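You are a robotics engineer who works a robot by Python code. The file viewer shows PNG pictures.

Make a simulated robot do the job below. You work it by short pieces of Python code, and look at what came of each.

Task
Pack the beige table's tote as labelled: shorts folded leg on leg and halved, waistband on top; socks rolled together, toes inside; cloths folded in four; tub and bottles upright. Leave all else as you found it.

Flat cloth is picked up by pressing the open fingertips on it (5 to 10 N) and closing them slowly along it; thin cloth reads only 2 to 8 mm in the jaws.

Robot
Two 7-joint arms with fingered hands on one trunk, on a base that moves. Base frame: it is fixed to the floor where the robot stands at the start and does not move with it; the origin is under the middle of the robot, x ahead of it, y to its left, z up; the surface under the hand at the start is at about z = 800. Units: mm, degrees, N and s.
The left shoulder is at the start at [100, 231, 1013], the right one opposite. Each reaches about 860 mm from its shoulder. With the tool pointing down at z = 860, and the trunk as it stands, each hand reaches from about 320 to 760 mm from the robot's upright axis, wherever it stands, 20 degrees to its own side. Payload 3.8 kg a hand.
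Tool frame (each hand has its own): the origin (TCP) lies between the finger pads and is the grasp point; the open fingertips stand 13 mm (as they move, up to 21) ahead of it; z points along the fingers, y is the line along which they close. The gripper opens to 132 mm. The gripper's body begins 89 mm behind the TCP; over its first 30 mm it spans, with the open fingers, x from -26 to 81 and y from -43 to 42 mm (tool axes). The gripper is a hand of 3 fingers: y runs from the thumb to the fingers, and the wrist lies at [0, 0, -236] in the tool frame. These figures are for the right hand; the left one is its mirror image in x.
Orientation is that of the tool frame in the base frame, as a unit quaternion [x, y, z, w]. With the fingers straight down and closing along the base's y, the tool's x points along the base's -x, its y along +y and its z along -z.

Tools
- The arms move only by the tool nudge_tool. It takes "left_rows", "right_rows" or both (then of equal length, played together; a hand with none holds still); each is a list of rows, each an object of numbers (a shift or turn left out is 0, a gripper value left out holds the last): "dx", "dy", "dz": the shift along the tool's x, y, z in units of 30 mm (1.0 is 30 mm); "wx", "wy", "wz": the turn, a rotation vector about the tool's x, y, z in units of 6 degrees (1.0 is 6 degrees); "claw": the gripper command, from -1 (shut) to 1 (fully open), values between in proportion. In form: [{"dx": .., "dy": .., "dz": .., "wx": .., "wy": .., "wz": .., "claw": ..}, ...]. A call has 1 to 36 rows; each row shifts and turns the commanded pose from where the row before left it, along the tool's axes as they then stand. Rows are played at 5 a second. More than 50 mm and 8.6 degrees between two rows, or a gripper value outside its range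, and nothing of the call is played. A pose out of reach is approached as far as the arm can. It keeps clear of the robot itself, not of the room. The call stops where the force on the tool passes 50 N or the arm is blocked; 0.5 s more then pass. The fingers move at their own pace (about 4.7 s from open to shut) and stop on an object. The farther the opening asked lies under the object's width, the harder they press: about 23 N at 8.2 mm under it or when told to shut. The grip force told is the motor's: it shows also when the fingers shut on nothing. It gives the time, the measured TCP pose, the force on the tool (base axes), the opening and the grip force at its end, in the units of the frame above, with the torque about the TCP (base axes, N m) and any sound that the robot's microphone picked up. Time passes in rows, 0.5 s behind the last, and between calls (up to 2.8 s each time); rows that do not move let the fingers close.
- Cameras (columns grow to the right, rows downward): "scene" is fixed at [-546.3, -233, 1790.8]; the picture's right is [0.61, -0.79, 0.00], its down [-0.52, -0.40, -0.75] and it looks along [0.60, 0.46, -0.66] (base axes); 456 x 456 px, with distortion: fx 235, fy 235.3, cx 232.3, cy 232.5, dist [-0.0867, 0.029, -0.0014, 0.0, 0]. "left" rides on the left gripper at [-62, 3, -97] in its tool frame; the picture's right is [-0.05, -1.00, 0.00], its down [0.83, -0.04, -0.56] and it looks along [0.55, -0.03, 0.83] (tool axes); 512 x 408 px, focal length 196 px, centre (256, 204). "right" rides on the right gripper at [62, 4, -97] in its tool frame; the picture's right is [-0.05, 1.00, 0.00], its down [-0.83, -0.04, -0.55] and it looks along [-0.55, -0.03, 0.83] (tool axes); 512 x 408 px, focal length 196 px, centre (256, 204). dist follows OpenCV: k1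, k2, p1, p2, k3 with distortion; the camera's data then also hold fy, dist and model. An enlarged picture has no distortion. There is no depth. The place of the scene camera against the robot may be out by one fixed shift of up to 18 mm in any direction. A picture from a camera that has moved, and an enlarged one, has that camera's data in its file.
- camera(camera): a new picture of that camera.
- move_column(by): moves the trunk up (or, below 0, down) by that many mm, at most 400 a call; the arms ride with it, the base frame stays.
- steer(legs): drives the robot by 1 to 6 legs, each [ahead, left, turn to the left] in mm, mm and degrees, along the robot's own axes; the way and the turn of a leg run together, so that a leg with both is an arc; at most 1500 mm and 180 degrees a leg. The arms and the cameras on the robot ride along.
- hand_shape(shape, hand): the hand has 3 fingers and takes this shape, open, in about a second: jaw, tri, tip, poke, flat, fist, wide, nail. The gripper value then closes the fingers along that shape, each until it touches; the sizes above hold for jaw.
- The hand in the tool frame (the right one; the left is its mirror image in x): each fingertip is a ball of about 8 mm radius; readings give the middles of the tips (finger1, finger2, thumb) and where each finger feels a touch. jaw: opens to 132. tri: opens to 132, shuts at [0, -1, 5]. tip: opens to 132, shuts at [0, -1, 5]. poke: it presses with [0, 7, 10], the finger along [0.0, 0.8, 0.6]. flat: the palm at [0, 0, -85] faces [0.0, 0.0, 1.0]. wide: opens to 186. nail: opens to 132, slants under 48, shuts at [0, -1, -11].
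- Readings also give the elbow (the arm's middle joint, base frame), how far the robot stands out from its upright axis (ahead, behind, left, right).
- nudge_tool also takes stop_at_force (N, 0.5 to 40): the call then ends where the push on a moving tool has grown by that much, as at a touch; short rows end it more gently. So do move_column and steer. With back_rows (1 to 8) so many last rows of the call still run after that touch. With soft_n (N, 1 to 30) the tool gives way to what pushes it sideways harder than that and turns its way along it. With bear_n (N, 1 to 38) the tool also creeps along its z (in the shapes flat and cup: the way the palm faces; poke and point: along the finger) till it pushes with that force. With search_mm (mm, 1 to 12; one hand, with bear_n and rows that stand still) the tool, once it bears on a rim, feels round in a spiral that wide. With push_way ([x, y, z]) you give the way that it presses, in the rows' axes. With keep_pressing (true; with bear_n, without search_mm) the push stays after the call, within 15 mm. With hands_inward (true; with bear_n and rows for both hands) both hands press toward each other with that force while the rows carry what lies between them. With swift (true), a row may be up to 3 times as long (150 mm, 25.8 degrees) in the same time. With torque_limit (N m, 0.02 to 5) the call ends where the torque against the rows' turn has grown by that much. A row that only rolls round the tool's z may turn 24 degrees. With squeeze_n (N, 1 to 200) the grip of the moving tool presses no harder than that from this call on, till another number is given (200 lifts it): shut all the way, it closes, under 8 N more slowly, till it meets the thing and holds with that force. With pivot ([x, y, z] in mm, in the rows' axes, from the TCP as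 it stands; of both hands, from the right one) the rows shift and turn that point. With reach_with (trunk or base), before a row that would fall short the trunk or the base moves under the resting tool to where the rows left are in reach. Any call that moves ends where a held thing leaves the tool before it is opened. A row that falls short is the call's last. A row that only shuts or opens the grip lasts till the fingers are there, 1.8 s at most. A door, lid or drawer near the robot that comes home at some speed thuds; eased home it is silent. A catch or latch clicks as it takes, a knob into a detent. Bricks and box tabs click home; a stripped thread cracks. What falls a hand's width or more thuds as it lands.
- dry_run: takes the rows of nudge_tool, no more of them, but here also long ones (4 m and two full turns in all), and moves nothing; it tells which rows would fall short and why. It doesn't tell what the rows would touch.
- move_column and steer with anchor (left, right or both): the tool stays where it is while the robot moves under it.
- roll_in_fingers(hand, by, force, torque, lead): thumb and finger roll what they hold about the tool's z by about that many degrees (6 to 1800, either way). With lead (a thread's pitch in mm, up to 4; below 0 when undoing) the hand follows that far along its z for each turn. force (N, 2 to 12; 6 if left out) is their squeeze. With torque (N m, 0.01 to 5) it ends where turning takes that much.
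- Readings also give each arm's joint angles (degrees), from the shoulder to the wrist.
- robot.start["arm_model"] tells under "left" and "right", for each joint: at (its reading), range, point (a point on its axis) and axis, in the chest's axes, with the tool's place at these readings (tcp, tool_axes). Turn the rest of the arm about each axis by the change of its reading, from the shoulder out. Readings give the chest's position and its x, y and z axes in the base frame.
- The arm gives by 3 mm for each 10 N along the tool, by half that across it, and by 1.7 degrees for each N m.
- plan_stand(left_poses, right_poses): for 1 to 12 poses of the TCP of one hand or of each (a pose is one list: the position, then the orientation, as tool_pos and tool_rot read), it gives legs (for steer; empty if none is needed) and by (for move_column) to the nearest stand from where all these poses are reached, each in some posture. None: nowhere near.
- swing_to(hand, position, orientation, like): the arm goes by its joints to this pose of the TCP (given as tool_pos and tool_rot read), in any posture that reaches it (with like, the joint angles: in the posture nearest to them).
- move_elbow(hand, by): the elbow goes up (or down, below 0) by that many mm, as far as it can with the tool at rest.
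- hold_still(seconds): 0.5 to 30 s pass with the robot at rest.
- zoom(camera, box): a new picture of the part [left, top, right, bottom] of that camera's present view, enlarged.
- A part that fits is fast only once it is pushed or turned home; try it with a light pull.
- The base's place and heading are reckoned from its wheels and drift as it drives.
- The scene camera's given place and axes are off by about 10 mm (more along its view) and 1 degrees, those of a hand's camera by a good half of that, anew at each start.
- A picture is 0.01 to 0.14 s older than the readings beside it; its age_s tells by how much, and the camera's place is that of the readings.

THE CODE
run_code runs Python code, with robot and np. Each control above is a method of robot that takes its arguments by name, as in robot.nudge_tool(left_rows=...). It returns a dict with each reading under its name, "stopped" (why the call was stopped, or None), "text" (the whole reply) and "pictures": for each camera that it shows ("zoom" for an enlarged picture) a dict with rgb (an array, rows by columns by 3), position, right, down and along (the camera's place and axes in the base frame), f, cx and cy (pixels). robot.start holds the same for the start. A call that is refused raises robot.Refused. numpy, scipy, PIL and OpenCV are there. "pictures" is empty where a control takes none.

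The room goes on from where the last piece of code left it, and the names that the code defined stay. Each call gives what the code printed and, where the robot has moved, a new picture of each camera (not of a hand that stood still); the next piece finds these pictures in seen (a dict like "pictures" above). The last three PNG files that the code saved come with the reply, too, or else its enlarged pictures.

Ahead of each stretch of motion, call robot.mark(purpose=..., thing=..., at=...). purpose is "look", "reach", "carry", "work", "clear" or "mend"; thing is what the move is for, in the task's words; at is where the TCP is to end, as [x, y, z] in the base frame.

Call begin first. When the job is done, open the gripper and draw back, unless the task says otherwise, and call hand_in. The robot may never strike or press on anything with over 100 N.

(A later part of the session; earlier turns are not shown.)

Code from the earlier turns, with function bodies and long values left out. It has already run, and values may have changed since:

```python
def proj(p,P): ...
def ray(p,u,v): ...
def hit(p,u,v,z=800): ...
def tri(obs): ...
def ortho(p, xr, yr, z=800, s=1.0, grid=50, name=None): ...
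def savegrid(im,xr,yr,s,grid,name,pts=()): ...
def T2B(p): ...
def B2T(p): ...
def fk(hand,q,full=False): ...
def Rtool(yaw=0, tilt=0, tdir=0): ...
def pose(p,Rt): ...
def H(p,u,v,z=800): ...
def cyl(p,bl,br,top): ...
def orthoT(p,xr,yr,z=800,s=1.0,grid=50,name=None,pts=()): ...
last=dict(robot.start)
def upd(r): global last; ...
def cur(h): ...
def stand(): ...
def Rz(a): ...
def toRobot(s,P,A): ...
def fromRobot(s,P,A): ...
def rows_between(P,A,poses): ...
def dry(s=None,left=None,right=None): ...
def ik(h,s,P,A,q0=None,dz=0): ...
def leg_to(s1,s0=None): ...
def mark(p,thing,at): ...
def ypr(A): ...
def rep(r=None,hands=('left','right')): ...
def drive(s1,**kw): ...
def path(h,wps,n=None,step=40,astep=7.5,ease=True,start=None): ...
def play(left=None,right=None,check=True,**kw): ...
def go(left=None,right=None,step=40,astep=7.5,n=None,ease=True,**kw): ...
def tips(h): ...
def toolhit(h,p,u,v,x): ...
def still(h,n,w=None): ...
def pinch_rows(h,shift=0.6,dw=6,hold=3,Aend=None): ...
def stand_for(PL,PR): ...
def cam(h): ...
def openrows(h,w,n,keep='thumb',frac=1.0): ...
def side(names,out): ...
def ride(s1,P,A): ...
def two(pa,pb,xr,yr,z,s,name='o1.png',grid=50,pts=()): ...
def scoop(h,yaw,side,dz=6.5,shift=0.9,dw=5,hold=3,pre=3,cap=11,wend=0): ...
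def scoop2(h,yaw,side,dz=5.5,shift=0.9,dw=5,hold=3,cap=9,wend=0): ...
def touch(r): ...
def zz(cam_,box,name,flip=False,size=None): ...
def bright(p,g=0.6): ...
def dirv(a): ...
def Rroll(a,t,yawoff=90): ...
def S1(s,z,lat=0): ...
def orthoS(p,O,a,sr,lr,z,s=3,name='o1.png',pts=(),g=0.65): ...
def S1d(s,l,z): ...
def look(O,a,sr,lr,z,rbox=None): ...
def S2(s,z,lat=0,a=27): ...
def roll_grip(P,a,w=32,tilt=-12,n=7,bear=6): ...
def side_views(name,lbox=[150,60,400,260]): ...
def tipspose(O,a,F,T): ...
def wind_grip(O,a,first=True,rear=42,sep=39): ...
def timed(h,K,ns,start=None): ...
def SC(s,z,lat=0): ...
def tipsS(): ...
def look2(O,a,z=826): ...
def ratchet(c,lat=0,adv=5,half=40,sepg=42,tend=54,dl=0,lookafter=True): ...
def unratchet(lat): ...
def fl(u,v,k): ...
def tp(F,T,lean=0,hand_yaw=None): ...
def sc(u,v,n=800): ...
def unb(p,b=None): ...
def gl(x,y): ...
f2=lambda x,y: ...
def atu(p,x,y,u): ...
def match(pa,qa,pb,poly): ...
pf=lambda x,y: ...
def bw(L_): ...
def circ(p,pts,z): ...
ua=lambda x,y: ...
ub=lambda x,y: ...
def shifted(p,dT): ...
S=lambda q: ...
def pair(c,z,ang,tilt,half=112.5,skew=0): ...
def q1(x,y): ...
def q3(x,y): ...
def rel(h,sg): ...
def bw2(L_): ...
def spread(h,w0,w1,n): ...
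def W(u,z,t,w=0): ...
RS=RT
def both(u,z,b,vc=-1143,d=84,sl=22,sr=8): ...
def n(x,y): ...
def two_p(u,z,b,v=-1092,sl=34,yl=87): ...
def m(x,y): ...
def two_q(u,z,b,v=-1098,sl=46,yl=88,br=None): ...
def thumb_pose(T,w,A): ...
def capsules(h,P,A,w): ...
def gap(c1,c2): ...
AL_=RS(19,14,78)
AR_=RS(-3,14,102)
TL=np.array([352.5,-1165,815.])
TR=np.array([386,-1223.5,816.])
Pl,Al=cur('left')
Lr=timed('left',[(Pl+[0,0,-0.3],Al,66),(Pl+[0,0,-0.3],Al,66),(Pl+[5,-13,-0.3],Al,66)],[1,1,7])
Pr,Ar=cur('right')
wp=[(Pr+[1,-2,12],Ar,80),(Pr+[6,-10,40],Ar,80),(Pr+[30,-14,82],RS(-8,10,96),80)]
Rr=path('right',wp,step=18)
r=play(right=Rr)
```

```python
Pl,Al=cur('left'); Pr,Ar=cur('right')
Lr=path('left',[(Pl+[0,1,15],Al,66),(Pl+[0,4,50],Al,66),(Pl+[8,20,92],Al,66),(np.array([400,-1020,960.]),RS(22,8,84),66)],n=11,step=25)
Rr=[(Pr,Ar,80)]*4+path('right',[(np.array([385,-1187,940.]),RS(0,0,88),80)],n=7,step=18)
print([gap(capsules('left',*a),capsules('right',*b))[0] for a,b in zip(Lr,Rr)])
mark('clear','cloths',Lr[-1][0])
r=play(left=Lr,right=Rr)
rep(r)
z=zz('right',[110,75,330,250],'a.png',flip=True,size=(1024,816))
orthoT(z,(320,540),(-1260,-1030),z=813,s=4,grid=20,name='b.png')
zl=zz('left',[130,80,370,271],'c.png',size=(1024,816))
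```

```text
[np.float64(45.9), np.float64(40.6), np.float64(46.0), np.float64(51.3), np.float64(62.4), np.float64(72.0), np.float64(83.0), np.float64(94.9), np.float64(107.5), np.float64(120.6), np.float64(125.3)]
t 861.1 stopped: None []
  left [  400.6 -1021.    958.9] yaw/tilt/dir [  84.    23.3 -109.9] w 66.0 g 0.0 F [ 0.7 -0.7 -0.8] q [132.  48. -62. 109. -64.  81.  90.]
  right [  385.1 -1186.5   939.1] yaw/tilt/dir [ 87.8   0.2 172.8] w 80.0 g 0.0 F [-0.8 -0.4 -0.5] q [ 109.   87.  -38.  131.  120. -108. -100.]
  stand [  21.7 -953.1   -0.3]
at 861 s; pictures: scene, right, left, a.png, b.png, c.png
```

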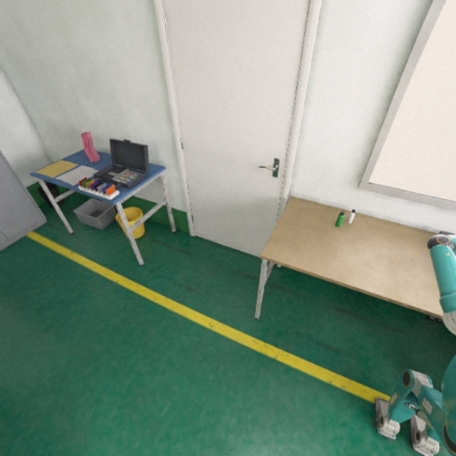

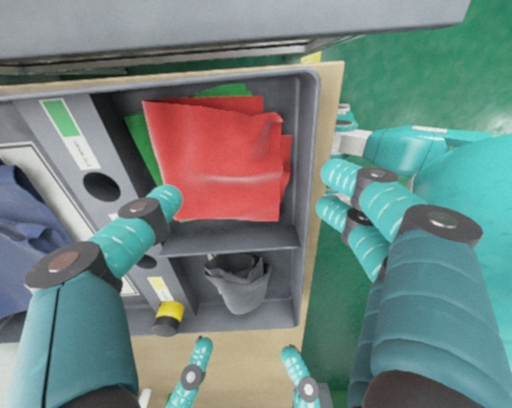

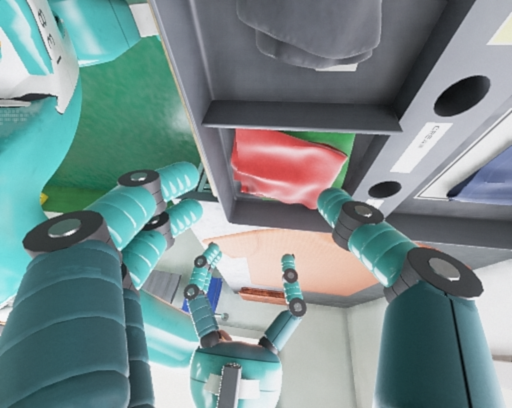

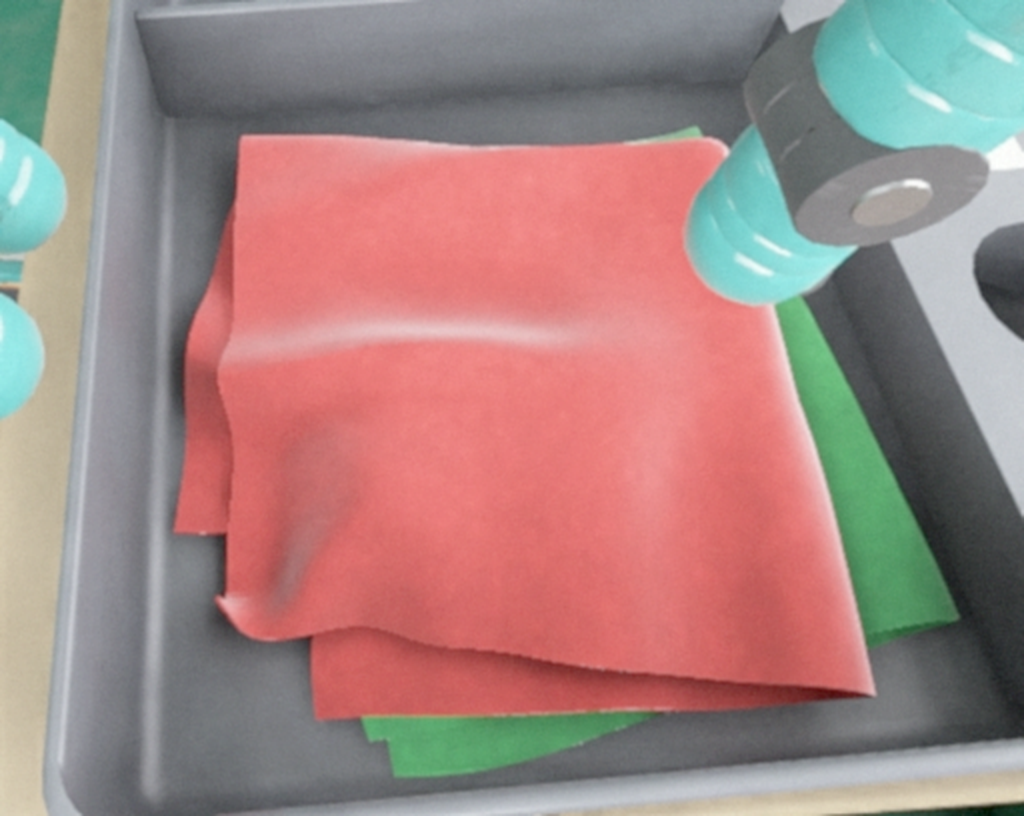

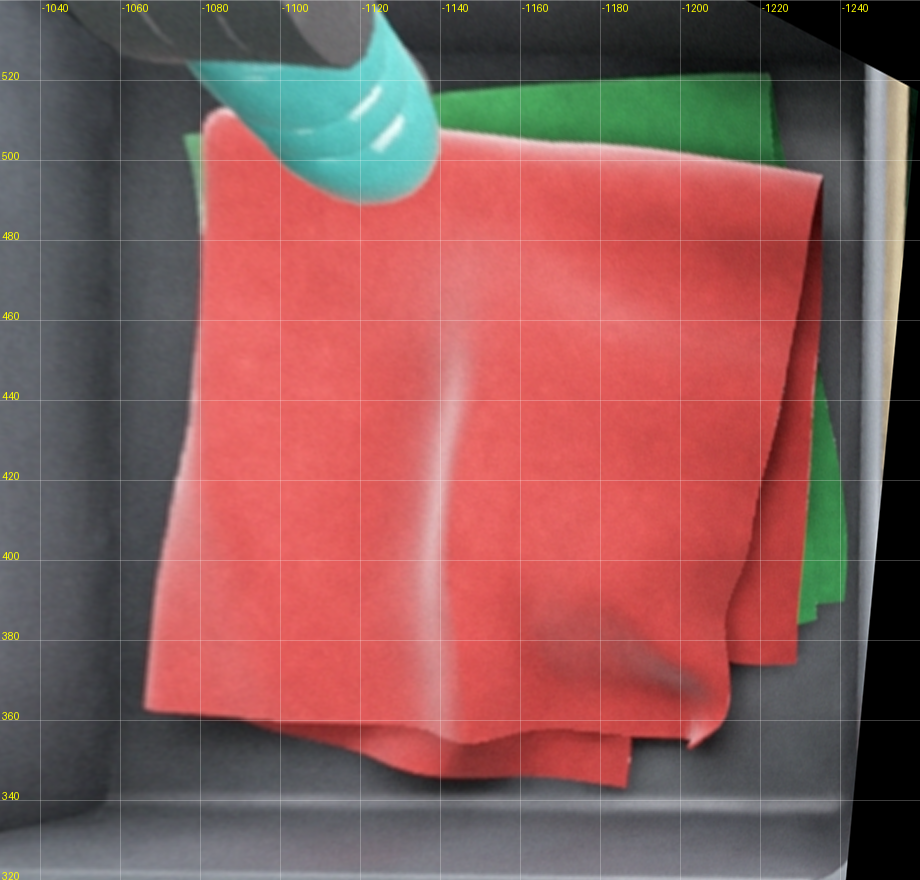

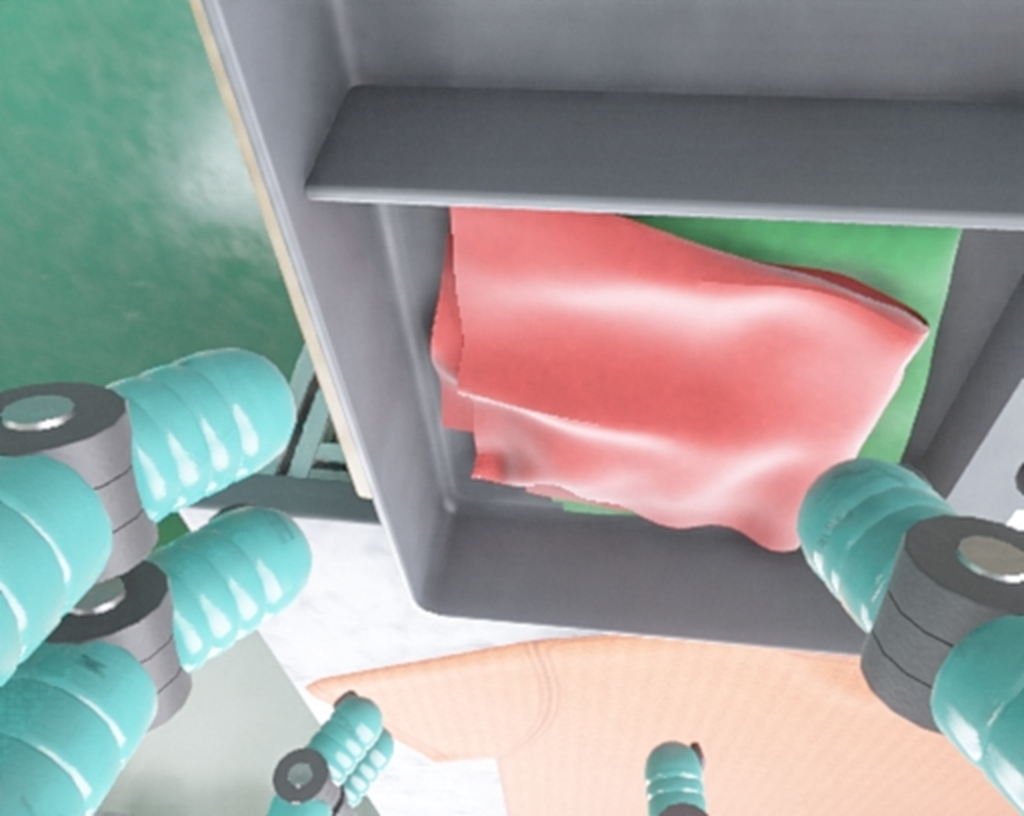

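```python
S1=(118,-300,0)
Gb=np.array([765,-249,872.]); Wb=np.array([837,-312,866.])
AG=Rtool(180-18,15,-18); AW=Rtool(20,22,20)
print(AG.round(2),AW.round(2))
for h,P,A in (('left',Gb,AG),('left',Gb+[0,0,70],AG),('right',Wb,AW),('right',Wb+[0,0,70],AW)):
    print(h,ik(h,S1,P,A))
print(dry(S1,left=[(np.array([600,-260,970.]),Rtool(125,18,-60)),(Gb+[-20,5,80],AG),(Gb,AG)]))
print(dry(S1,right=[(np.array([650,-450,970.]),Rtool(55,12,20)),(Wb+[-30,-10,80],AW),(Wb,AW)]))
print(leg_to(S1))
print({k:v for k,v in last.items() if 'stand' in k or 'out' in k})
```

```text
[[ 0.9 -0.3  0.2]
 [-0.3 -0.9 -0.1]
 [ 0.3 -0.  -1. ]] [[-0.9 -0.3  0.3]
 [-0.3  0.9  0.1]
 [-0.4  0.  -0.9]]
left (array([130.4,  47.7, -79.9,  77.3, -87.6,  82.1, 131. ]), np.float64(0.0016168275628454518))
left (array([137.1,  46.9, -78.8,  71.5, -83.1,  88.1, 127.5]), np.float64(0.0017027162294256193))
right (array([122.8,  34.5, -63.9,  57.7,  75.3, -82.7, -60.4]), np.float64(0.005064825924761294))
right (array([130.6,  33.5, -64.1,  50.9,  79.5, -87.2, -64.1]), np.float64(0.006746968726890092))
every row is in reach
left fingertips at the last pose, as now bent (base frame): [[832.0, -781.0, 864.0], [855.0, -784.0, 870.0], [852.0, -699.0, 868.0]]
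every row is in reach
right fingertips at the last pose, as now bent (base frame): [[897.0, -753.0, 859.0], [916.0, -741.0, 868.0], [958.0, -830.0, 864.0]]
[94.63032758802969, 653.3425682156826, 0.3000000000000007]
{'stands out': [480.0, 290.0, 370.0, 570.0], "left joints allow a turn about the tool's z of": [270.0, -110.0], "right joints allow a turn about the tool's z of": [280.0, -70.0], 'right hand out of reach, approached as far as the arm can': 'row 14 (row 14: joint 4, 6 at its end (1 is at the shoulder); short by 1.0 mm and 0.0 degrees)'}
at 861 s; pictures: scene
```

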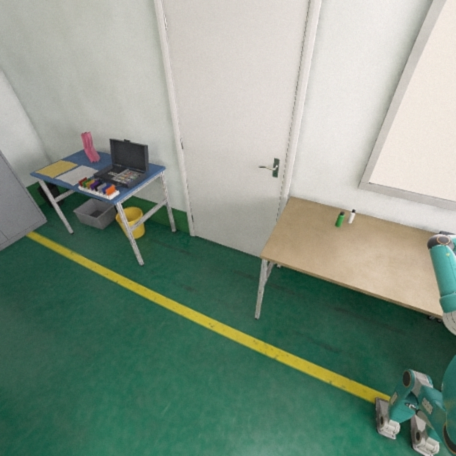

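```python
mark('reach','bottles',Gb)
r=drive(S1)
rep(r)
```

```text
t 867.1 stopped: None []
  left [ 497.  -372.5  959.1] yaw/tilt/dir [  84.3   23.3 -109.7] w 66.0 g 0.1 F [ 0.8 -0.6 -0.8] q [132.  48. -62. 109. -64.  81.  90.]
  right [ 481.2 -538.5  939.3] yaw/tilt/dir [ 88.1   0.2 172.9] w 80.0 g 0.0 F [-0.8  0.  -0.5] q [ 109.   87.  -38.  131.  120. -108. -100.]
  stand [ 121.8 -304.     0.1]
at 867 s; pictures: scene, right, left
```

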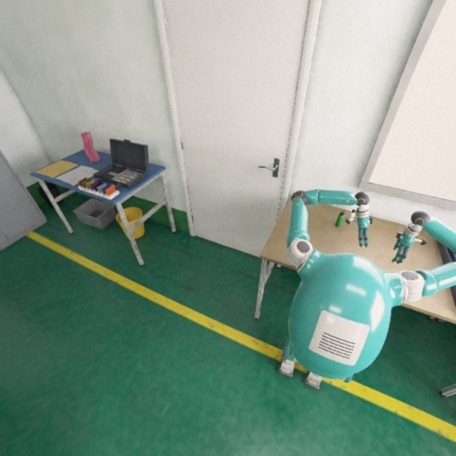

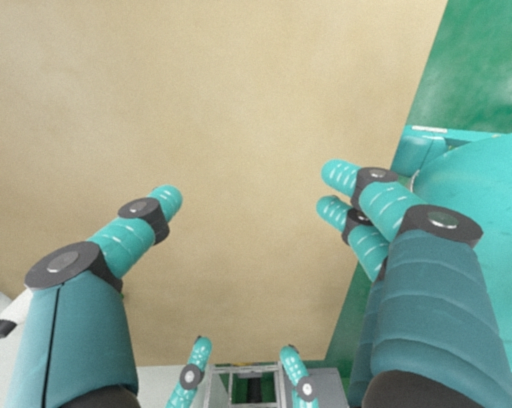

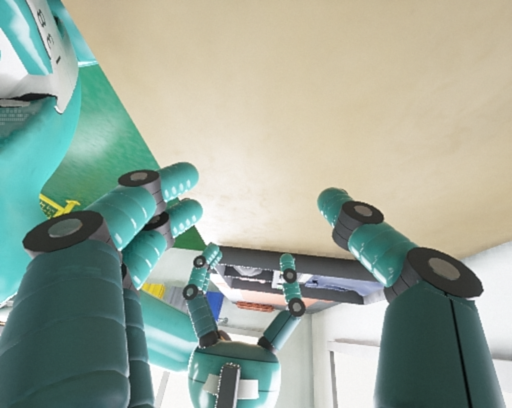

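```python
wl=[(np.array([590,-275,965.]),Rtool(120,16,-70),72),(np.array([712,-232,945.]),AG,72)]
wr=[(np.array([600,-490,955.]),Rtool(55,12,20),74),(np.array([725,-415,950.]),AW,70)]
Lr=path('left',wl,n=14); Rr=path('right',wr,n=14)
print([gap(capsules('left',*a),capsules('right',*b))[0] for a,b in zip(Lr,Rr)])
print(len(path('left',wl)),len(path('right',wr)))
assert min(gap(capsules('left',*a),capsules('right',*b))[0] for a,b in zip(Lr,Rr))>15
mark('reach','bottles',Gb)
r=play(left=Lr,right=Rr)
rep(r)
```

```text
[np.float64(127.1), np.float64(131.3), np.float64(133.5), np.float64(133.4), np.float64(130.4), np.float64(123.9), np.float64(114.2), np.float64(104.1), np.float64(93.4), np.float64(81.9), np.float64(69.5), np.float64(56.1), np.float64(41.5), np.float64(36.1)]
12 11
t 870.3 stopped: None []
  left [ 712.3 -232.9  945.3] yaw/tilt/dir [162.2  15.1 -17.7] w 71.2 g 0.0 F [ 0.8 -0.5 -0.5] q [136.  56. -76.  89. -83.  89. 137.]
  right [ 724.2 -415.4  950. ] yaw/tilt/dir [20.  22.  19.6] w 70.4 g 0.0 F [-1.  -0.1 -0.7] q [120.  60. -55.  96.  84. -95. -47.]
  stand [ 121.8 -304.2    0.1]
at 870 s; pictures: scene, right, left
```

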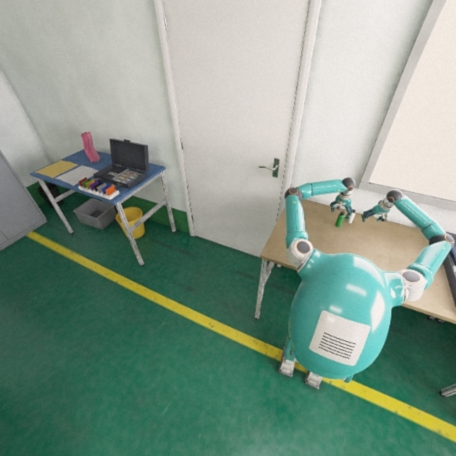

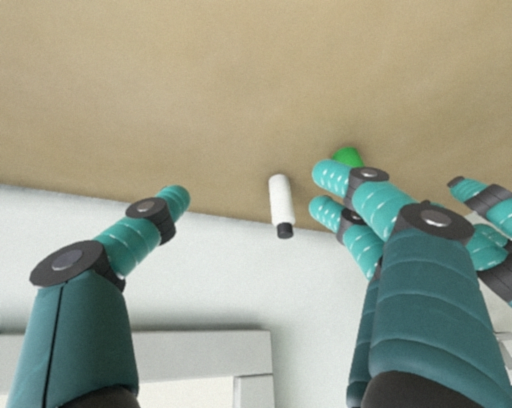

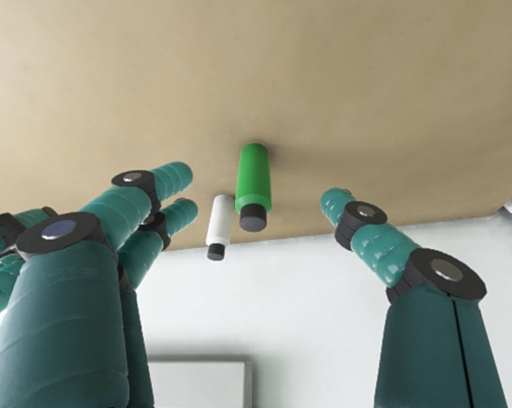

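```python
zl=zz('left',[155,128,330,267],'a.png',flip=False,size=(1024,816))
zr=zz('right',[222,158,342,253],'b.png',flip=False,size=(1024,816))
print(zl['rgb'].shape,zr['rgb'].shape,B2T(zl['position']),B2T(zr['position']))
```

```text
(408, 512, 3) (408, 512, 3) [ 629.8 -209.7 1023.2] [ 634.3 -443.5 1017.7]
at 870 s; pictures: a.png, b.png
```

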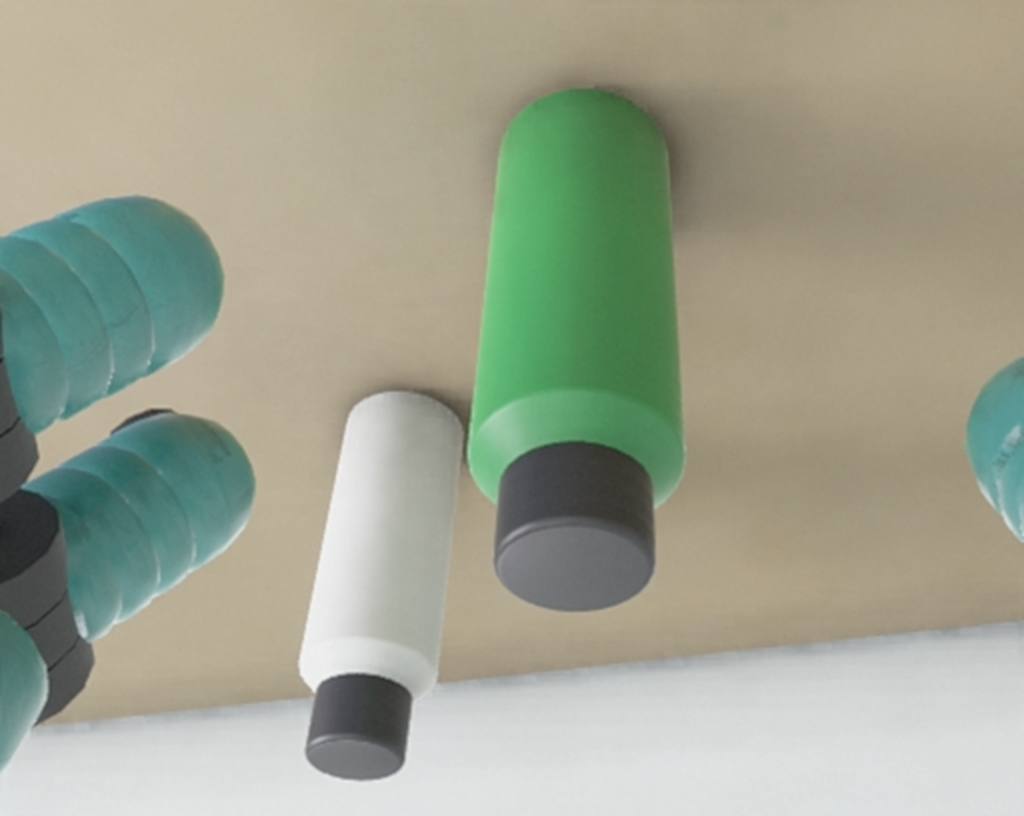

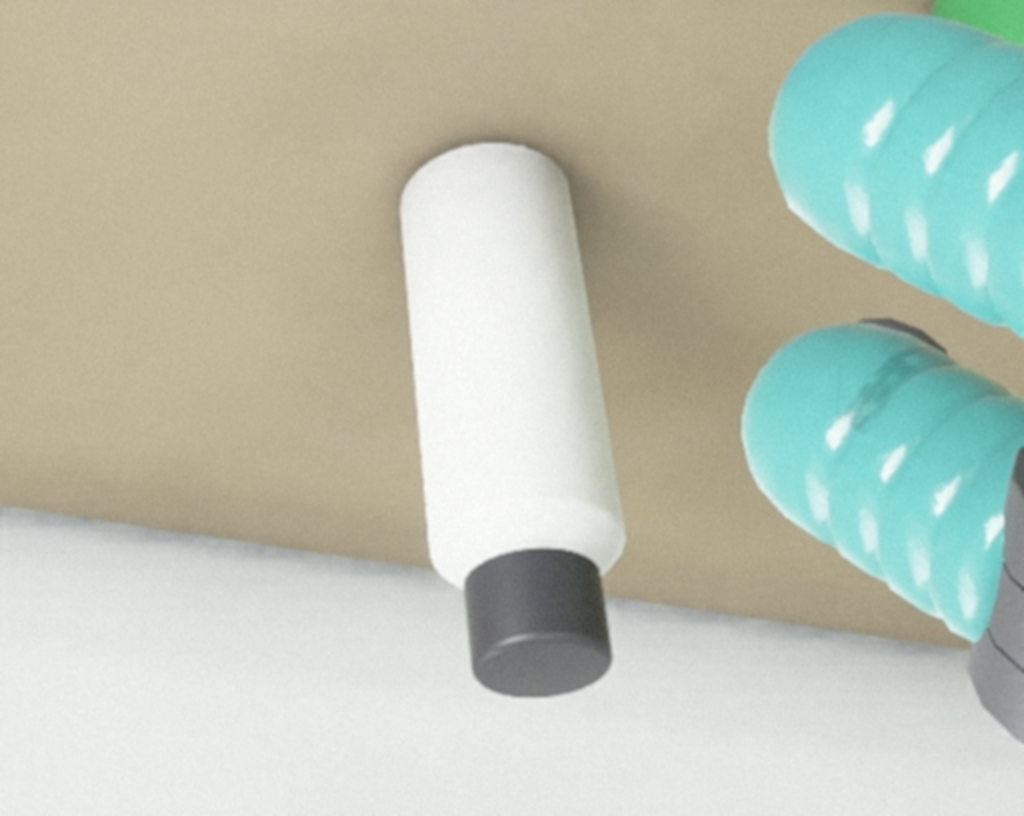

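```python
h2=lambda pts:[(x/2,y/2) for x,y in pts]
gf=h2([(500,150),(512,122),(545,97),(590,88),(630,99),(660,127),(669,160)])
print('green foot',circ(zl,gf,804))
gs=h2([(469,455),(485,420),(530,395),(580,388),(630,398),(672,430),(685,465),(668,497),(485,490)])
for z_ in (875,882,890): print(' shoulder',z_,circ(zl,gs,z_))
gc=h2([(495,562),(520,528),(575,517),(630,531),(654,566),(630,599),(575,611),(520,595)])
for z_ in (903,908,913): print(' cap',z_,circ(zl,gc,z_))
wf=h2([(400,208),(412,178),(450,152),(495,143),(535,150),(562,170),(570,195)])
print('white foot',circ(zr,wf,804))
ws=h2([(430,555),(450,520),(520,496),(590,505),(624,535),(608,568),(450,582)])
for z_ in (875,882,890): print(' shoulder',z_,circ(zr,ws,z_))
wc=h2([(472,670),(495,644),(545,633),(590,639),(611,657),(590,685),(540,696),(492,690)])
for z_ in (898,903,908): print(' cap',z_,circ(zr,wc,z_))
print('white foot by left',circ(zl,h2([(347,420),(360,402),(395,391),(430,396),(455,412),(463,435)]),804))
X,e=tri([(zl,355/2,758/2),(zr,541/2,665/2)]); print(B2T(X),e)
# fingertips as the cameras see them
print(tips('left'),tips('right'))
for h,p in (('left',seen['left']),('right',seen['right'])):
    print(h,[np.round(proj(p,T2B(t)),1) for t in tips(h)])
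```

```text
green foot (array([ 776. , -253.1]), np.float64(38.3), np.float64(0.12))
 shoulder 875 (array([ 796.2, -259. ]), np.float64(42.5), np.float64(0.21))
 shoulder 882 (array([ 788.3, -256.6]), np.float64(40.5), np.float64(0.2))
 shoulder 890 (array([ 779.3, -254. ]), np.float64(38.2), np.float64(0.19))
 cap 903 (array([ 792.3, -257.7]), np.float64(28.8), np.float64(0.19))
 cap 908 (array([ 785.5, -255.7]), np.float64(27.6), np.float64(0.18))
 cap 913 (array([ 778.8, -253.7]), np.float64(26.4), np.float64(0.17))
white foot (array([ 858.9, -330.9]), np.float64(32.9), np.float64(0.1))
 shoulder 875 (array([ 868.2, -325.6]), np.float64(34.8), np.float64(0.37))
 shoulder 882 (array([ 856.7, -331.4]), np.float64(33.1), np.float64(0.35))
 shoulder 890 (array([ 843.6, -338. ]), np.float64(31.1), np.float64(0.33))
 cap 898 (array([ 867.5, -325.5]), np.float64(24.2), np.float64(0.3))
 cap 903 (array([ 857.8, -330.4]), np.float64(23.2), np.float64(0.29))
 cap 908 (array([ 848. , -335.3]), np.float64(22.1), np.float64(0.28))
white foot by left (array([ 850.3, -326.3]), np.float64(33.1), np.float64(0.22))
[ 858.4 -329.9  901.4] [0.9689377358621556, 0.968937735862383]
[array([ 689.2, -271.6,  937.9]), array([ 711. , -278.3,  944. ]), array([ 727. , -192. ,  941.8])] [array([ 701.1, -378.1,  940.2]), array([ 721.3, -368.9,  949.6]), array([ 739.8, -456.4,  945.7])]
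left [array([180.1, 176.1]), array([186.6, 209.8]), array([326.2, 201.4])]
right [array([328.2, 172.9]), array([325.4, 207.5]), array([183.5, 197.2])]
at 870 s; pictures: none, as the robot has not moved
```

```python
Gax=np.array([775.3,-255.5,875.])
PG=Gax-AG@np.array([0,1.3,4.5])
Lr=path('left',[(PG-AG[:,2]*45+[-6,2,0],AG,66),(PG,AG,58)],step=24)
Pr,Ar=cur('right')
print([gap(capsules('left',*a),capsules('right',Pr,Ar,70))[0] for a in Lr])
mark('reach','bottles',PG)
r=play(left=Lr)
rep(r,['left']); print(tips('left'))
zl=zz('left',[155,75,375,250],'a.png',flip=False,size=(1024,816))
```

```text
[np.float64(32.5), np.float64(32.9), np.float64(37.5), np.float64(41.0), np.float64(45.8), np.float64(48.7)]
t 871.9 stopped: None []
  left [ 773.5 -254.5  878.9] yaw/tilt/dir [161.7  14.8 -18.4] w 57.2 g 0.1 F [ 0.6 -0.7 -0.5] q [131.  47. -81.  74. -86.  82. 129.]
  stand [ 121.8 -304.2    0.1]
[array([ 752.8, -285.6,  870.6]), array([ 774.3, -293.2,  876.2]), array([ 786.2, -219.1,  875.2])]
at 872 s; pictures: scene, left, a.png
```

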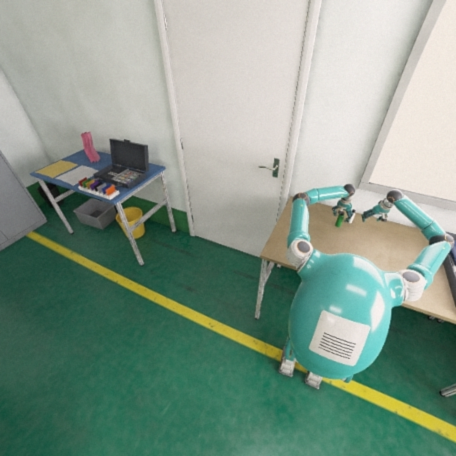

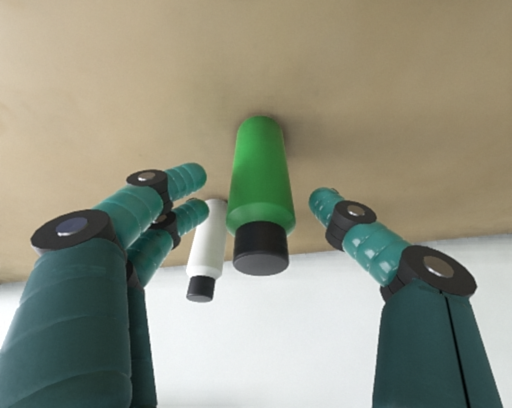

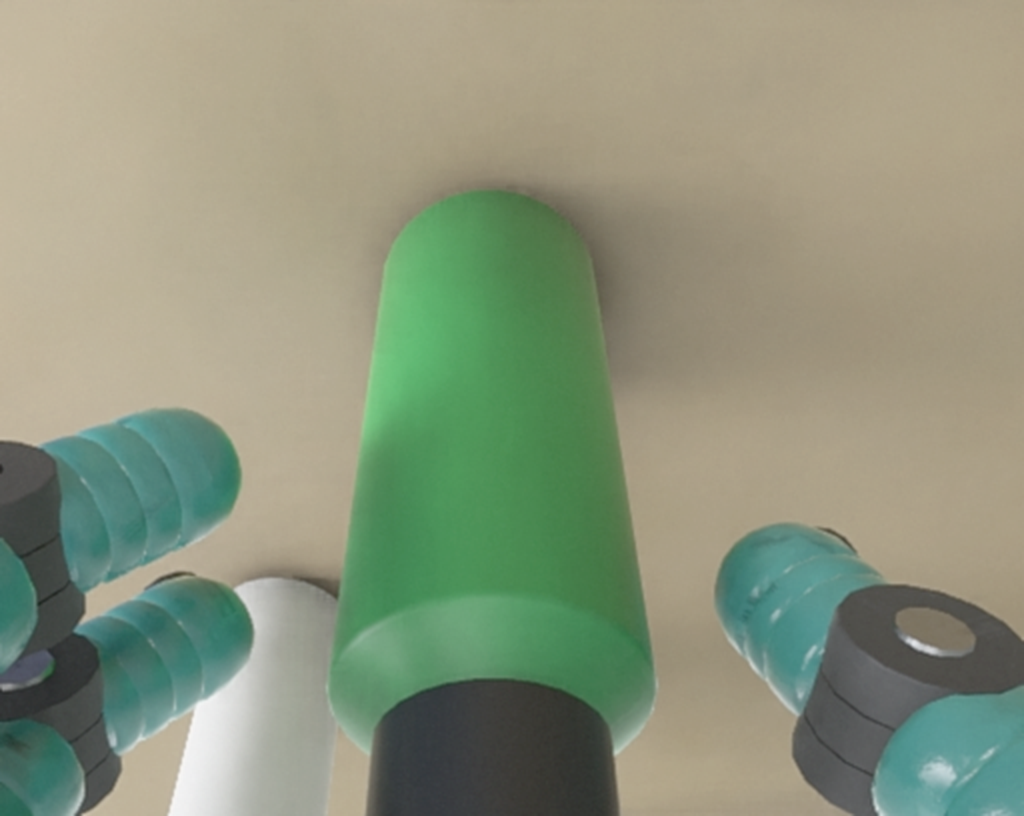

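```python
print('foot',circ(zl,h2([(384,275),(398,237),(435,203),(487,190),(540,202),(578,232),(594,270)]),804))
gs=h2([(329,690),(352,640),(410,607),(485,595),(570,606),(632,638),(657,690),(640,730),(350,732)])
for z_ in (888,890,892): print(' shoulder',z_,circ(zl,gs,z_))
T=tips('left')
for t,(x,y) in zip(T,[(176,472),(194,632),(780,587)]):
    print(t,np.round(proj(zl,T2B(t)),1)*2,H(zl,x/2,y/2,t[2])-t)
```

```text
foot (array([ 776.6, -252.8]), np.float64(39.0), np.float64(0.08))
 shoulder 888 (array([ 786.1, -254.8]), np.float64(42.1), np.float64(0.16))
 shoulder 890 (array([ 783.3, -254.1]), np.float64(40.9), np.float64(0.16))
 shoulder 892 (array([ 780.6, -253.4]), np.float64(39.7), np.float64(0.15))
[ 752.8 -285.6  870.6] [185.  471.6] [-0.2 -1.1  0. ]
[ 774.3 -293.2  876.2] [202.8 624.6] [ 1.2 -2.   0. ]
[ 786.2 -219.1  875.2] [755. 583.] [1.6 3.2 0. ]
at 872 s; pictures: none, as the robot has not moved
```

```python
P,A_=cur('left')
P1=P-A_[:,1]*2.6+[0.3,0,1.0]
rows=[(P1,A_,50),(P1,A_,44),(P1,A_,38),(P1,A_,30),(P1,A_,0),(P1,A_,0)]
r=play(left=rows,squeeze_n=14)
rep(r,['left']); print(tips('left'), [ (k,v) for k,v in last.items() if 'touch' in k and 'left' in k])
zl=zz('left',[155,75,375,250],'a.png',flip=False,size=(1024,816))
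```

```text
t 874.0 stopped: None []
  left [ 774.7 -251.7  879.4] yaw/tilt/dir [161.7  14.8 -18.4] w 31.8 g 9.5 F [ 0.7 -0.6 -0.7] q [131.  47. -81.  74. -86.  82. 128.]
  stand [ 121.8 -304.2    0.1]
[array([ 758.1, -269.1,  872. ]), array([ 779.2, -279. ,  877.7]), array([ 783. , -229.5,  876.4])] [('left_touch', [[-8.1, 16.9, 4.0], [9.6, 18.9, 3.9], [-0.5, -15.9, 3.3]])]
at 874 s; pictures: scene, left, a.png
```

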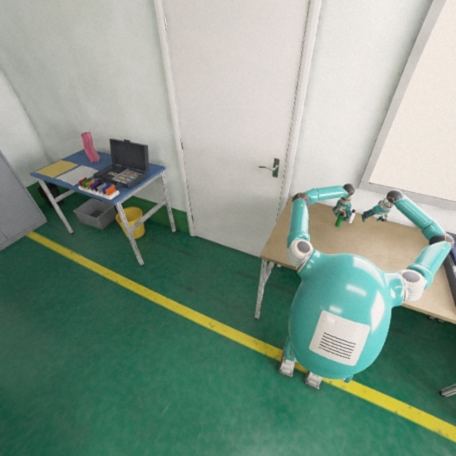

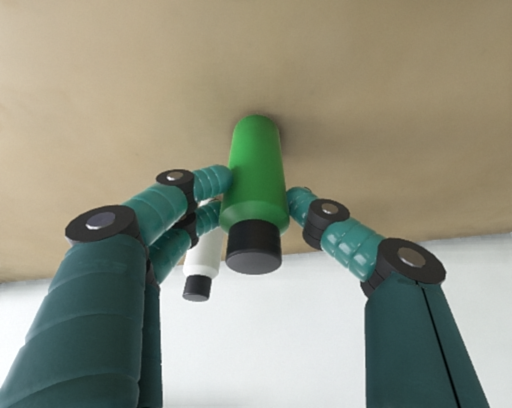

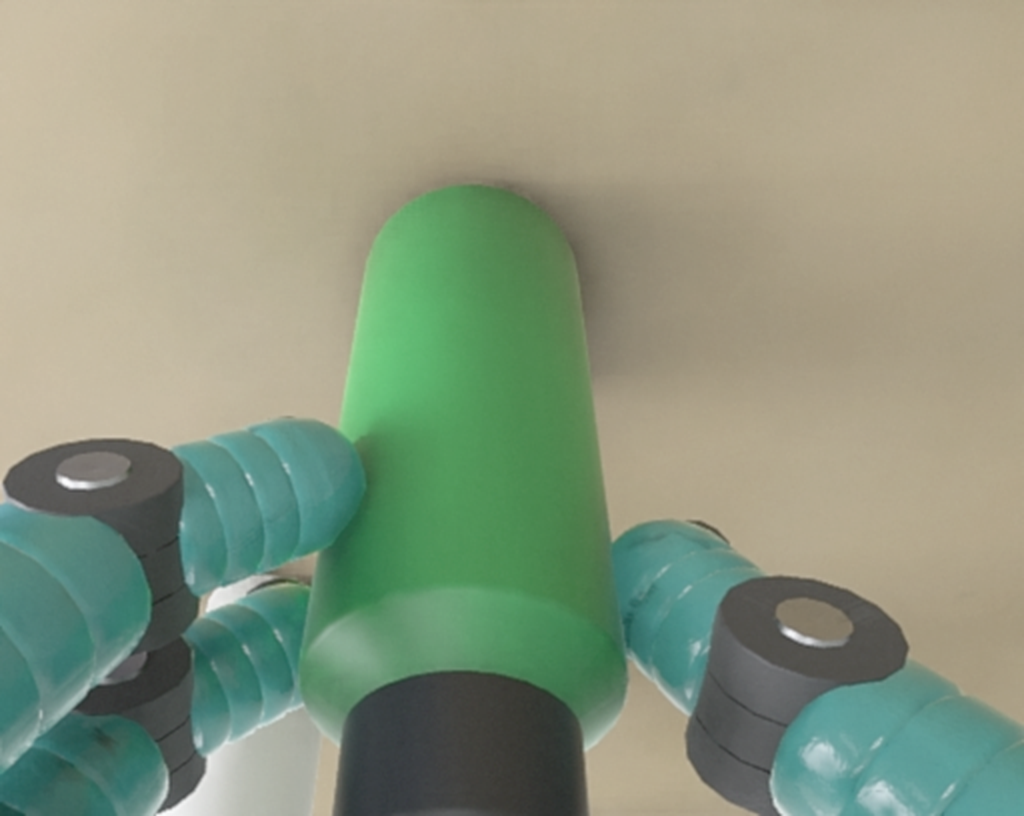

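```python
Pl,Al=cur('left')
zg_grip=Pl[2]; Al_grip=Al.copy()
g_foot_tool=Al.T@(np.array([775.5,-253,804.])-Pl)
Wax=np.array([856.5,-327.5,865.])
PW=Wax-AW@np.array([0,1.3,4.5])
Lr=path('left',[(Pl+[0,0,22],Al,0),(Pl+[-25,25,75],Al,0),(np.array([650,-150,995.]),Rz(-10)@Al,0)],n=12,step=25)
Pr,Ar=cur('right')
Rr=[(Pr,Ar,70)]*3+path('right',[(PW-AW[:,2]*50+[-8,-5,0],AW,64),(PW,AW,54)],n=9,step=24)
def capL(a): return capsules('left',a[0],a[1],32)+[(a[0]+a[1]@g_foot_tool,a[0],19)]
gs_=[gap(capL(a),capsules('right',*b))[0] for a,b in zip(Lr,Rr)]; print(gs_); assert min(gs_)>20
mark('reach','bottles',PW)
r=play(left=Lr,right=Rr)
rep(r); print(tips('right'))
zr=zz('right',[145,75,365,250],'a.png',flip=False,size=(1024,816))
zl=zz('left',[155,75,375,250],'b.png',flip=False,size=(1024,816))
```

```text
[np.float64(54.6), np.float64(51.8), np.float64(53.2), np.float64(45.5), np.float64(33.3), np.float64(42.1), np.float64(60.8), np.float64(79.7), np.float64(106.8), np.float64(138.3), np.float64(159.1), np.float64(166.6)]
t 876.9 stopped: None []
  left [ 649.4 -150.4  995.2] yaw/tilt/dir [152.2  15.1 -28. ] w 30.4 g 14.2 F [ 0.9 -0.8 -1.8] q [138.  74. -72. 103. -74.  93. 125.]
  right [ 855.6 -328.9  868.7] yaw/tilt/dir [20.1 21.9 19.8] w 53.0 g 0.0 F [-0.9 -0.2 -0.5] q [123.  33. -64.  52.  76. -82. -65.]
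  stand [ 121.8 -304.2    0.1]
[array([ 835. , -300.7,  859.7]), array([ 856.6, -292.7,  869.1]), array([ 868.8, -361.6,  864.9])]
at 877 s; pictures: scene, right, left, a.png, b.png
```

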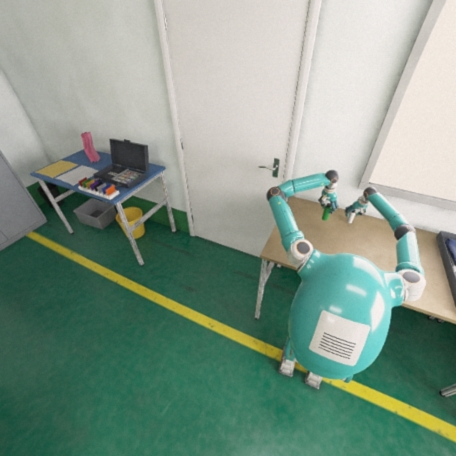

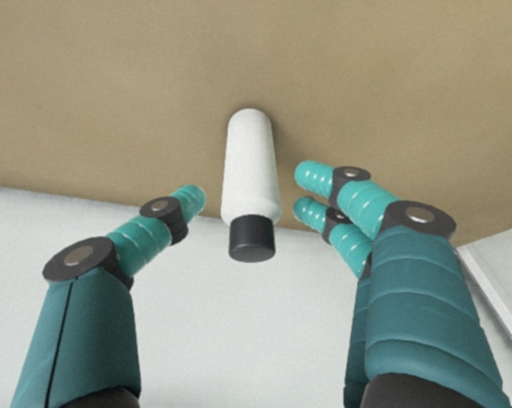

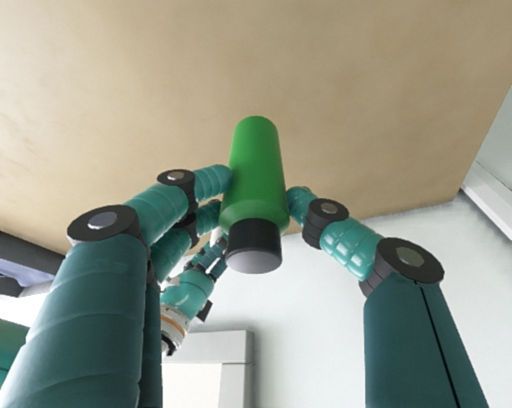

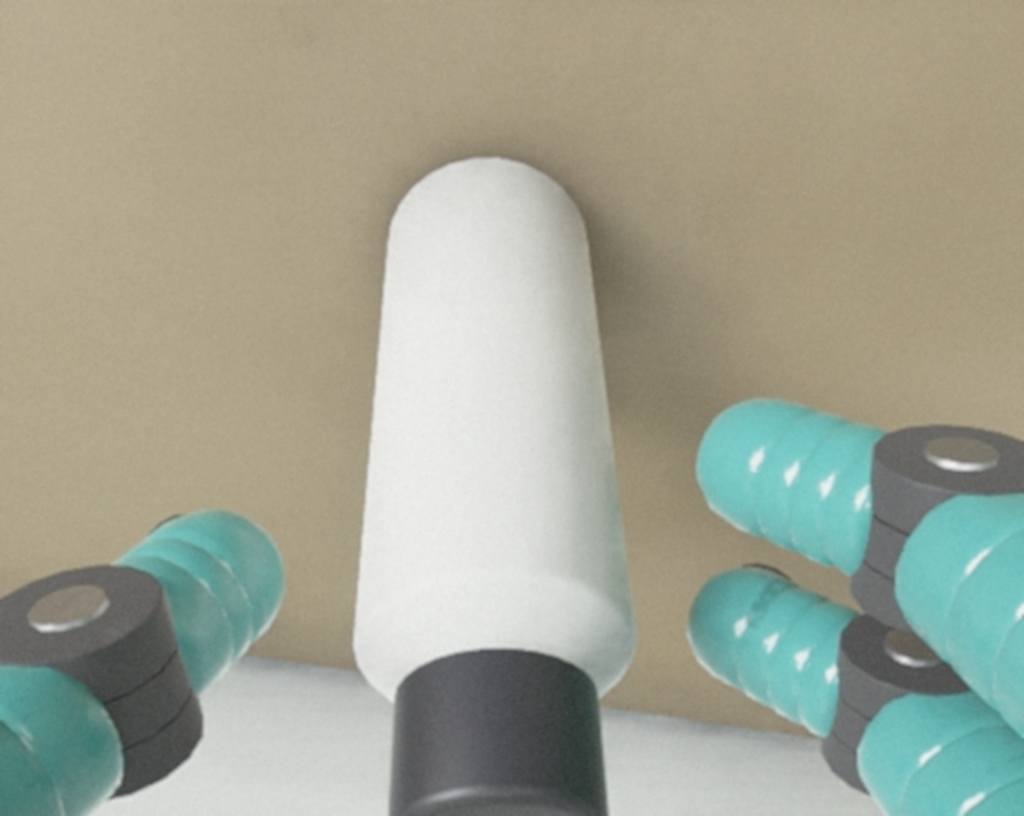

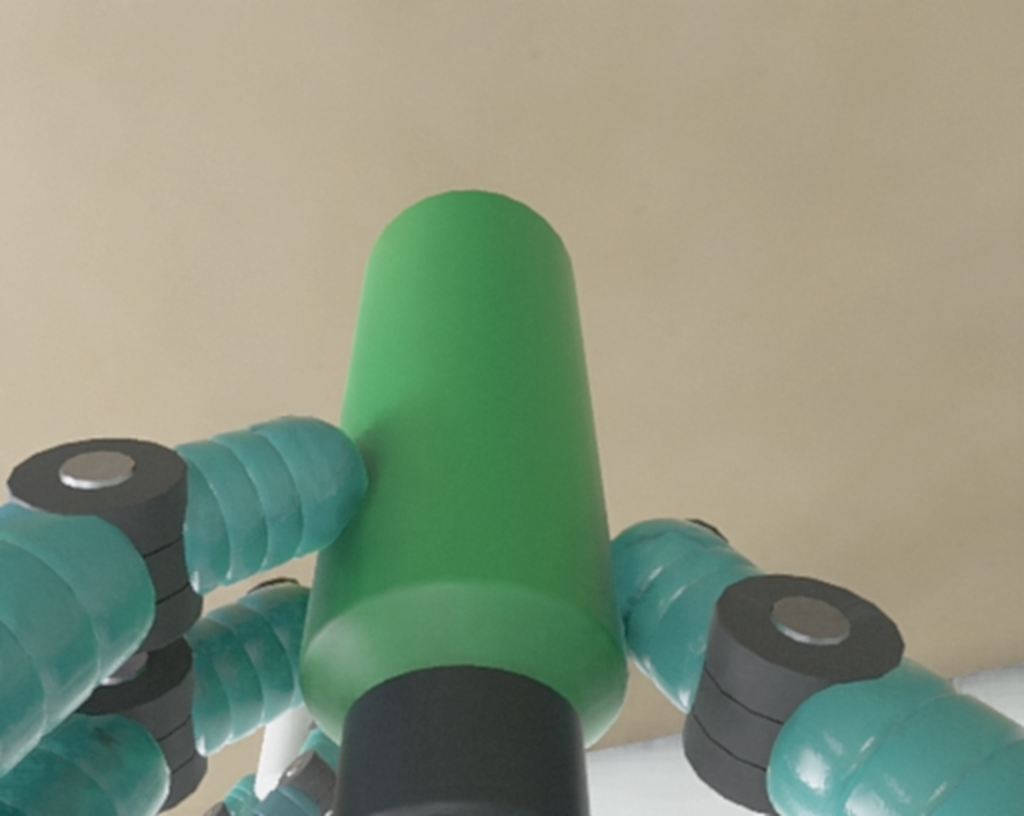

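```python
print('foot',circ(zr,h2([(388,238),(402,200),(440,168),(487,156),(535,168),(572,197),(587,230)]),805))
ws=h2([(354,648),(375,608),(430,578),(500,569),(570,578),(618,606),(637,640),(615,685),(375,682)])
for z_ in (881,883,885): print(' shoulder',z_,circ(zr,ws,z_))
T=tips('right')
for t,(x,y) in zip(T,[(760,463),(746,625),(222,573)]):
    print(t,np.round(proj(zr,T2B(t)),1)*2,H(zr,x/2,y/2,t[2])-t)
```

```text
foot (array([ 853.4, -332.2]), np.float64(32.8), np.float64(0.07))
 shoulder 881 (array([ 853.9, -331.1]), np.float64(33.0), np.float64(0.15))
 shoulder 883 (array([ 850.7, -332.1]), np.float64(31.8), np.float64(0.14))
 shoulder 885 (array([ 847.5, -333. ]), np.float64(30.7), np.float64(0.14))
[ 835.  -300.7  859.7] [777.  461.8] [ 0.8 -1.9  0. ]
[ 856.6 -292.7  869.1] [759.  627.6] [-0.1 -2.1  0. ]
[ 868.8 -361.6  864.9] [243.  573.2] [ 0.8 -2.6  0. ]
at 877 s; pictures: none, as the robot has not moved
```

```python
P,A_=cur('right')
P1=np.array([853.3,-329.2,866.])-A_@np.array([0,1.4,4.5]); print(P1-P)
rows=[(P1,A_,46),(P1,A_,39),(P1,A_,33),(P1,A_,25),(P1,A_,0),(P1,A_,0),(P1,A_,0)]
r=play(right=rows,squeeze_n=14)
rep(r,['right']); print(tips('right'), last['right_touch'])
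zr=zz('right',[145,75,365,250],'a.png',flip=False,size=(1024,816))
```

```text
[-3.4 -2.2  1.5]
t 879.4 stopped: None []
  right [ 852.6 -331.7  870.3] yaw/tilt/dir [20.2 21.8 20.8] w 28.2 g 9.5 F [-0.8 -0.3 -0.6] q [123.  34. -63.  53.  76. -82. -65.]
  stand [ 121.8 -304.2    0.1]
[array([ 837. , -315.2,  861.4]), array([ 857.3, -307.2,  870.7]), array([ 860.9, -349.6,  867.2])] [[8.1, 15.3, 4.9], [-8.6, 16.8, 4.0], [-0.8, -13.4, 4.6]]
at 879 s; pictures: scene, right, a.png
```

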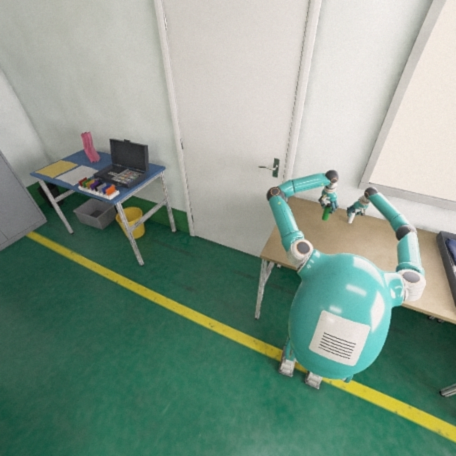

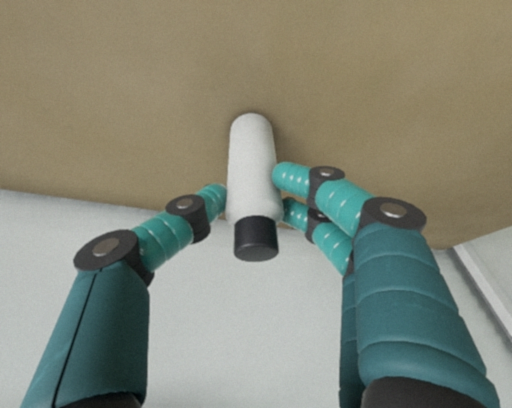

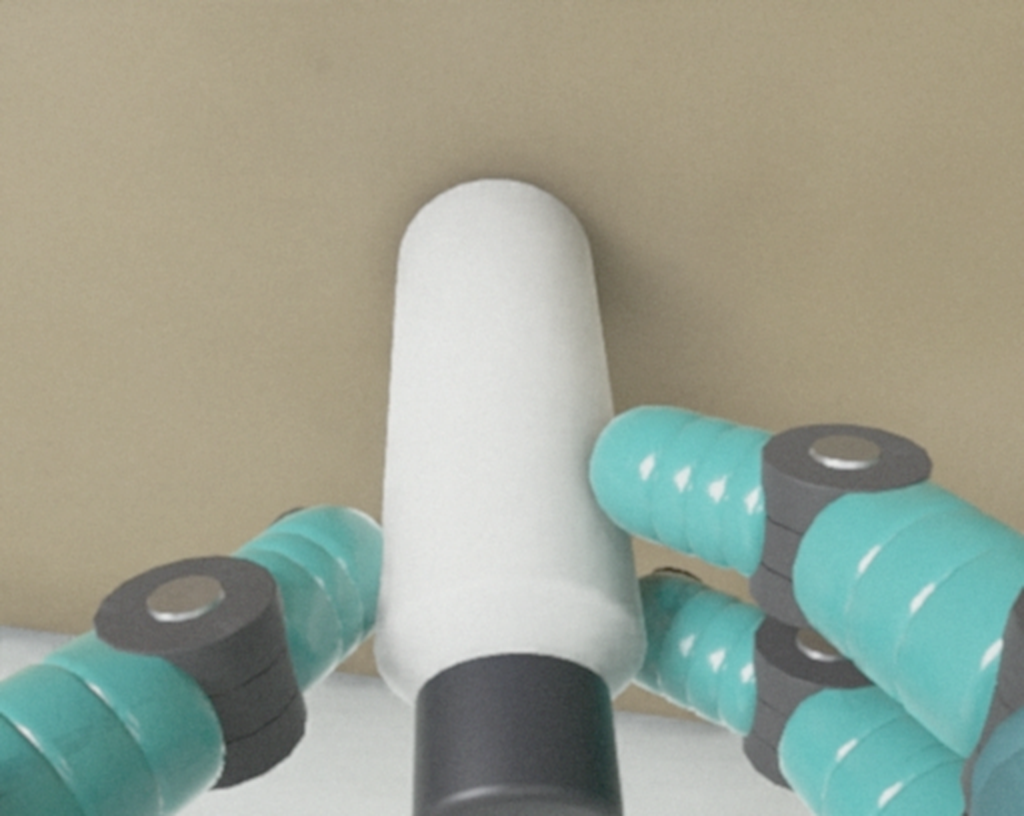

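```python
Pr,Ar=cur('right'); zw_grip=Pr[2]; Ar_grip=Ar.copy(); zr_grip=zr
Rr=path('right',[(Pr+[0,0,20],Ar,0),(Pr+[-45,-8,75],Ar,0),(np.array([650,-370,978.]),Ar,0)],step=32)
print([gap(capL(cur('left')),capsules('right',b[0],b[1],28))[0] for b in Rr])
mark('carry','bottles',[560,-1026,873])
r=play(right=Rr)
rep(r)
if not r['stopped'] and last['right_gripper_width']>20:
    r=drive((30,-960,0)); rep(r)
```

```text
[np.float64(170.4), np.float64(170.3), np.float64(155.2), np.float64(139.6), np.float64(126.7), np.float64(115.5), np.float64(105.5), np.float64(98.5), np.float64(97.3), np.float64(98.6)]
t 882.4 stopped: None []
  left [ 649.7 -150.5  995.2] yaw/tilt/dir [151.7  15.  -28.2] w 30.4 g 14.3 F [ 0.9 -0.5 -2. ] q [138.  74. -72. 103. -74.  93. 125.]
  right [ 649.8 -368.8  978.3] yaw/tilt/dir [20.  21.9 21. ] w 26.8 g 13.7 F [-0.9 -0.3 -1.4] q [ 125.   57.  -52.  107.   89. -101.  -32.]
  stand [ 121.8 -304.2    0.1]
t 888.5 stopped: None []
  left [ 558.5 -811.5  995.6] yaw/tilt/dir [151.3  15.  -28.4] w 30.4 g 13.9 F [ 0.8 -0.8 -1.7] q [138.  74. -72. 103. -74.  93. 125.]
  right [  557.1 -1029.4   978.1] yaw/tilt/dir [19.6 21.9 20.4] w 26.8 g 13.9 F [-0.8 -0.3 -1.2] q [ 125.   56.  -52.  107.   89. -101.  -32.]
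  stand [  23.6 -962.9   -0.3]
at 889 s; pictures: scene, right, left
```

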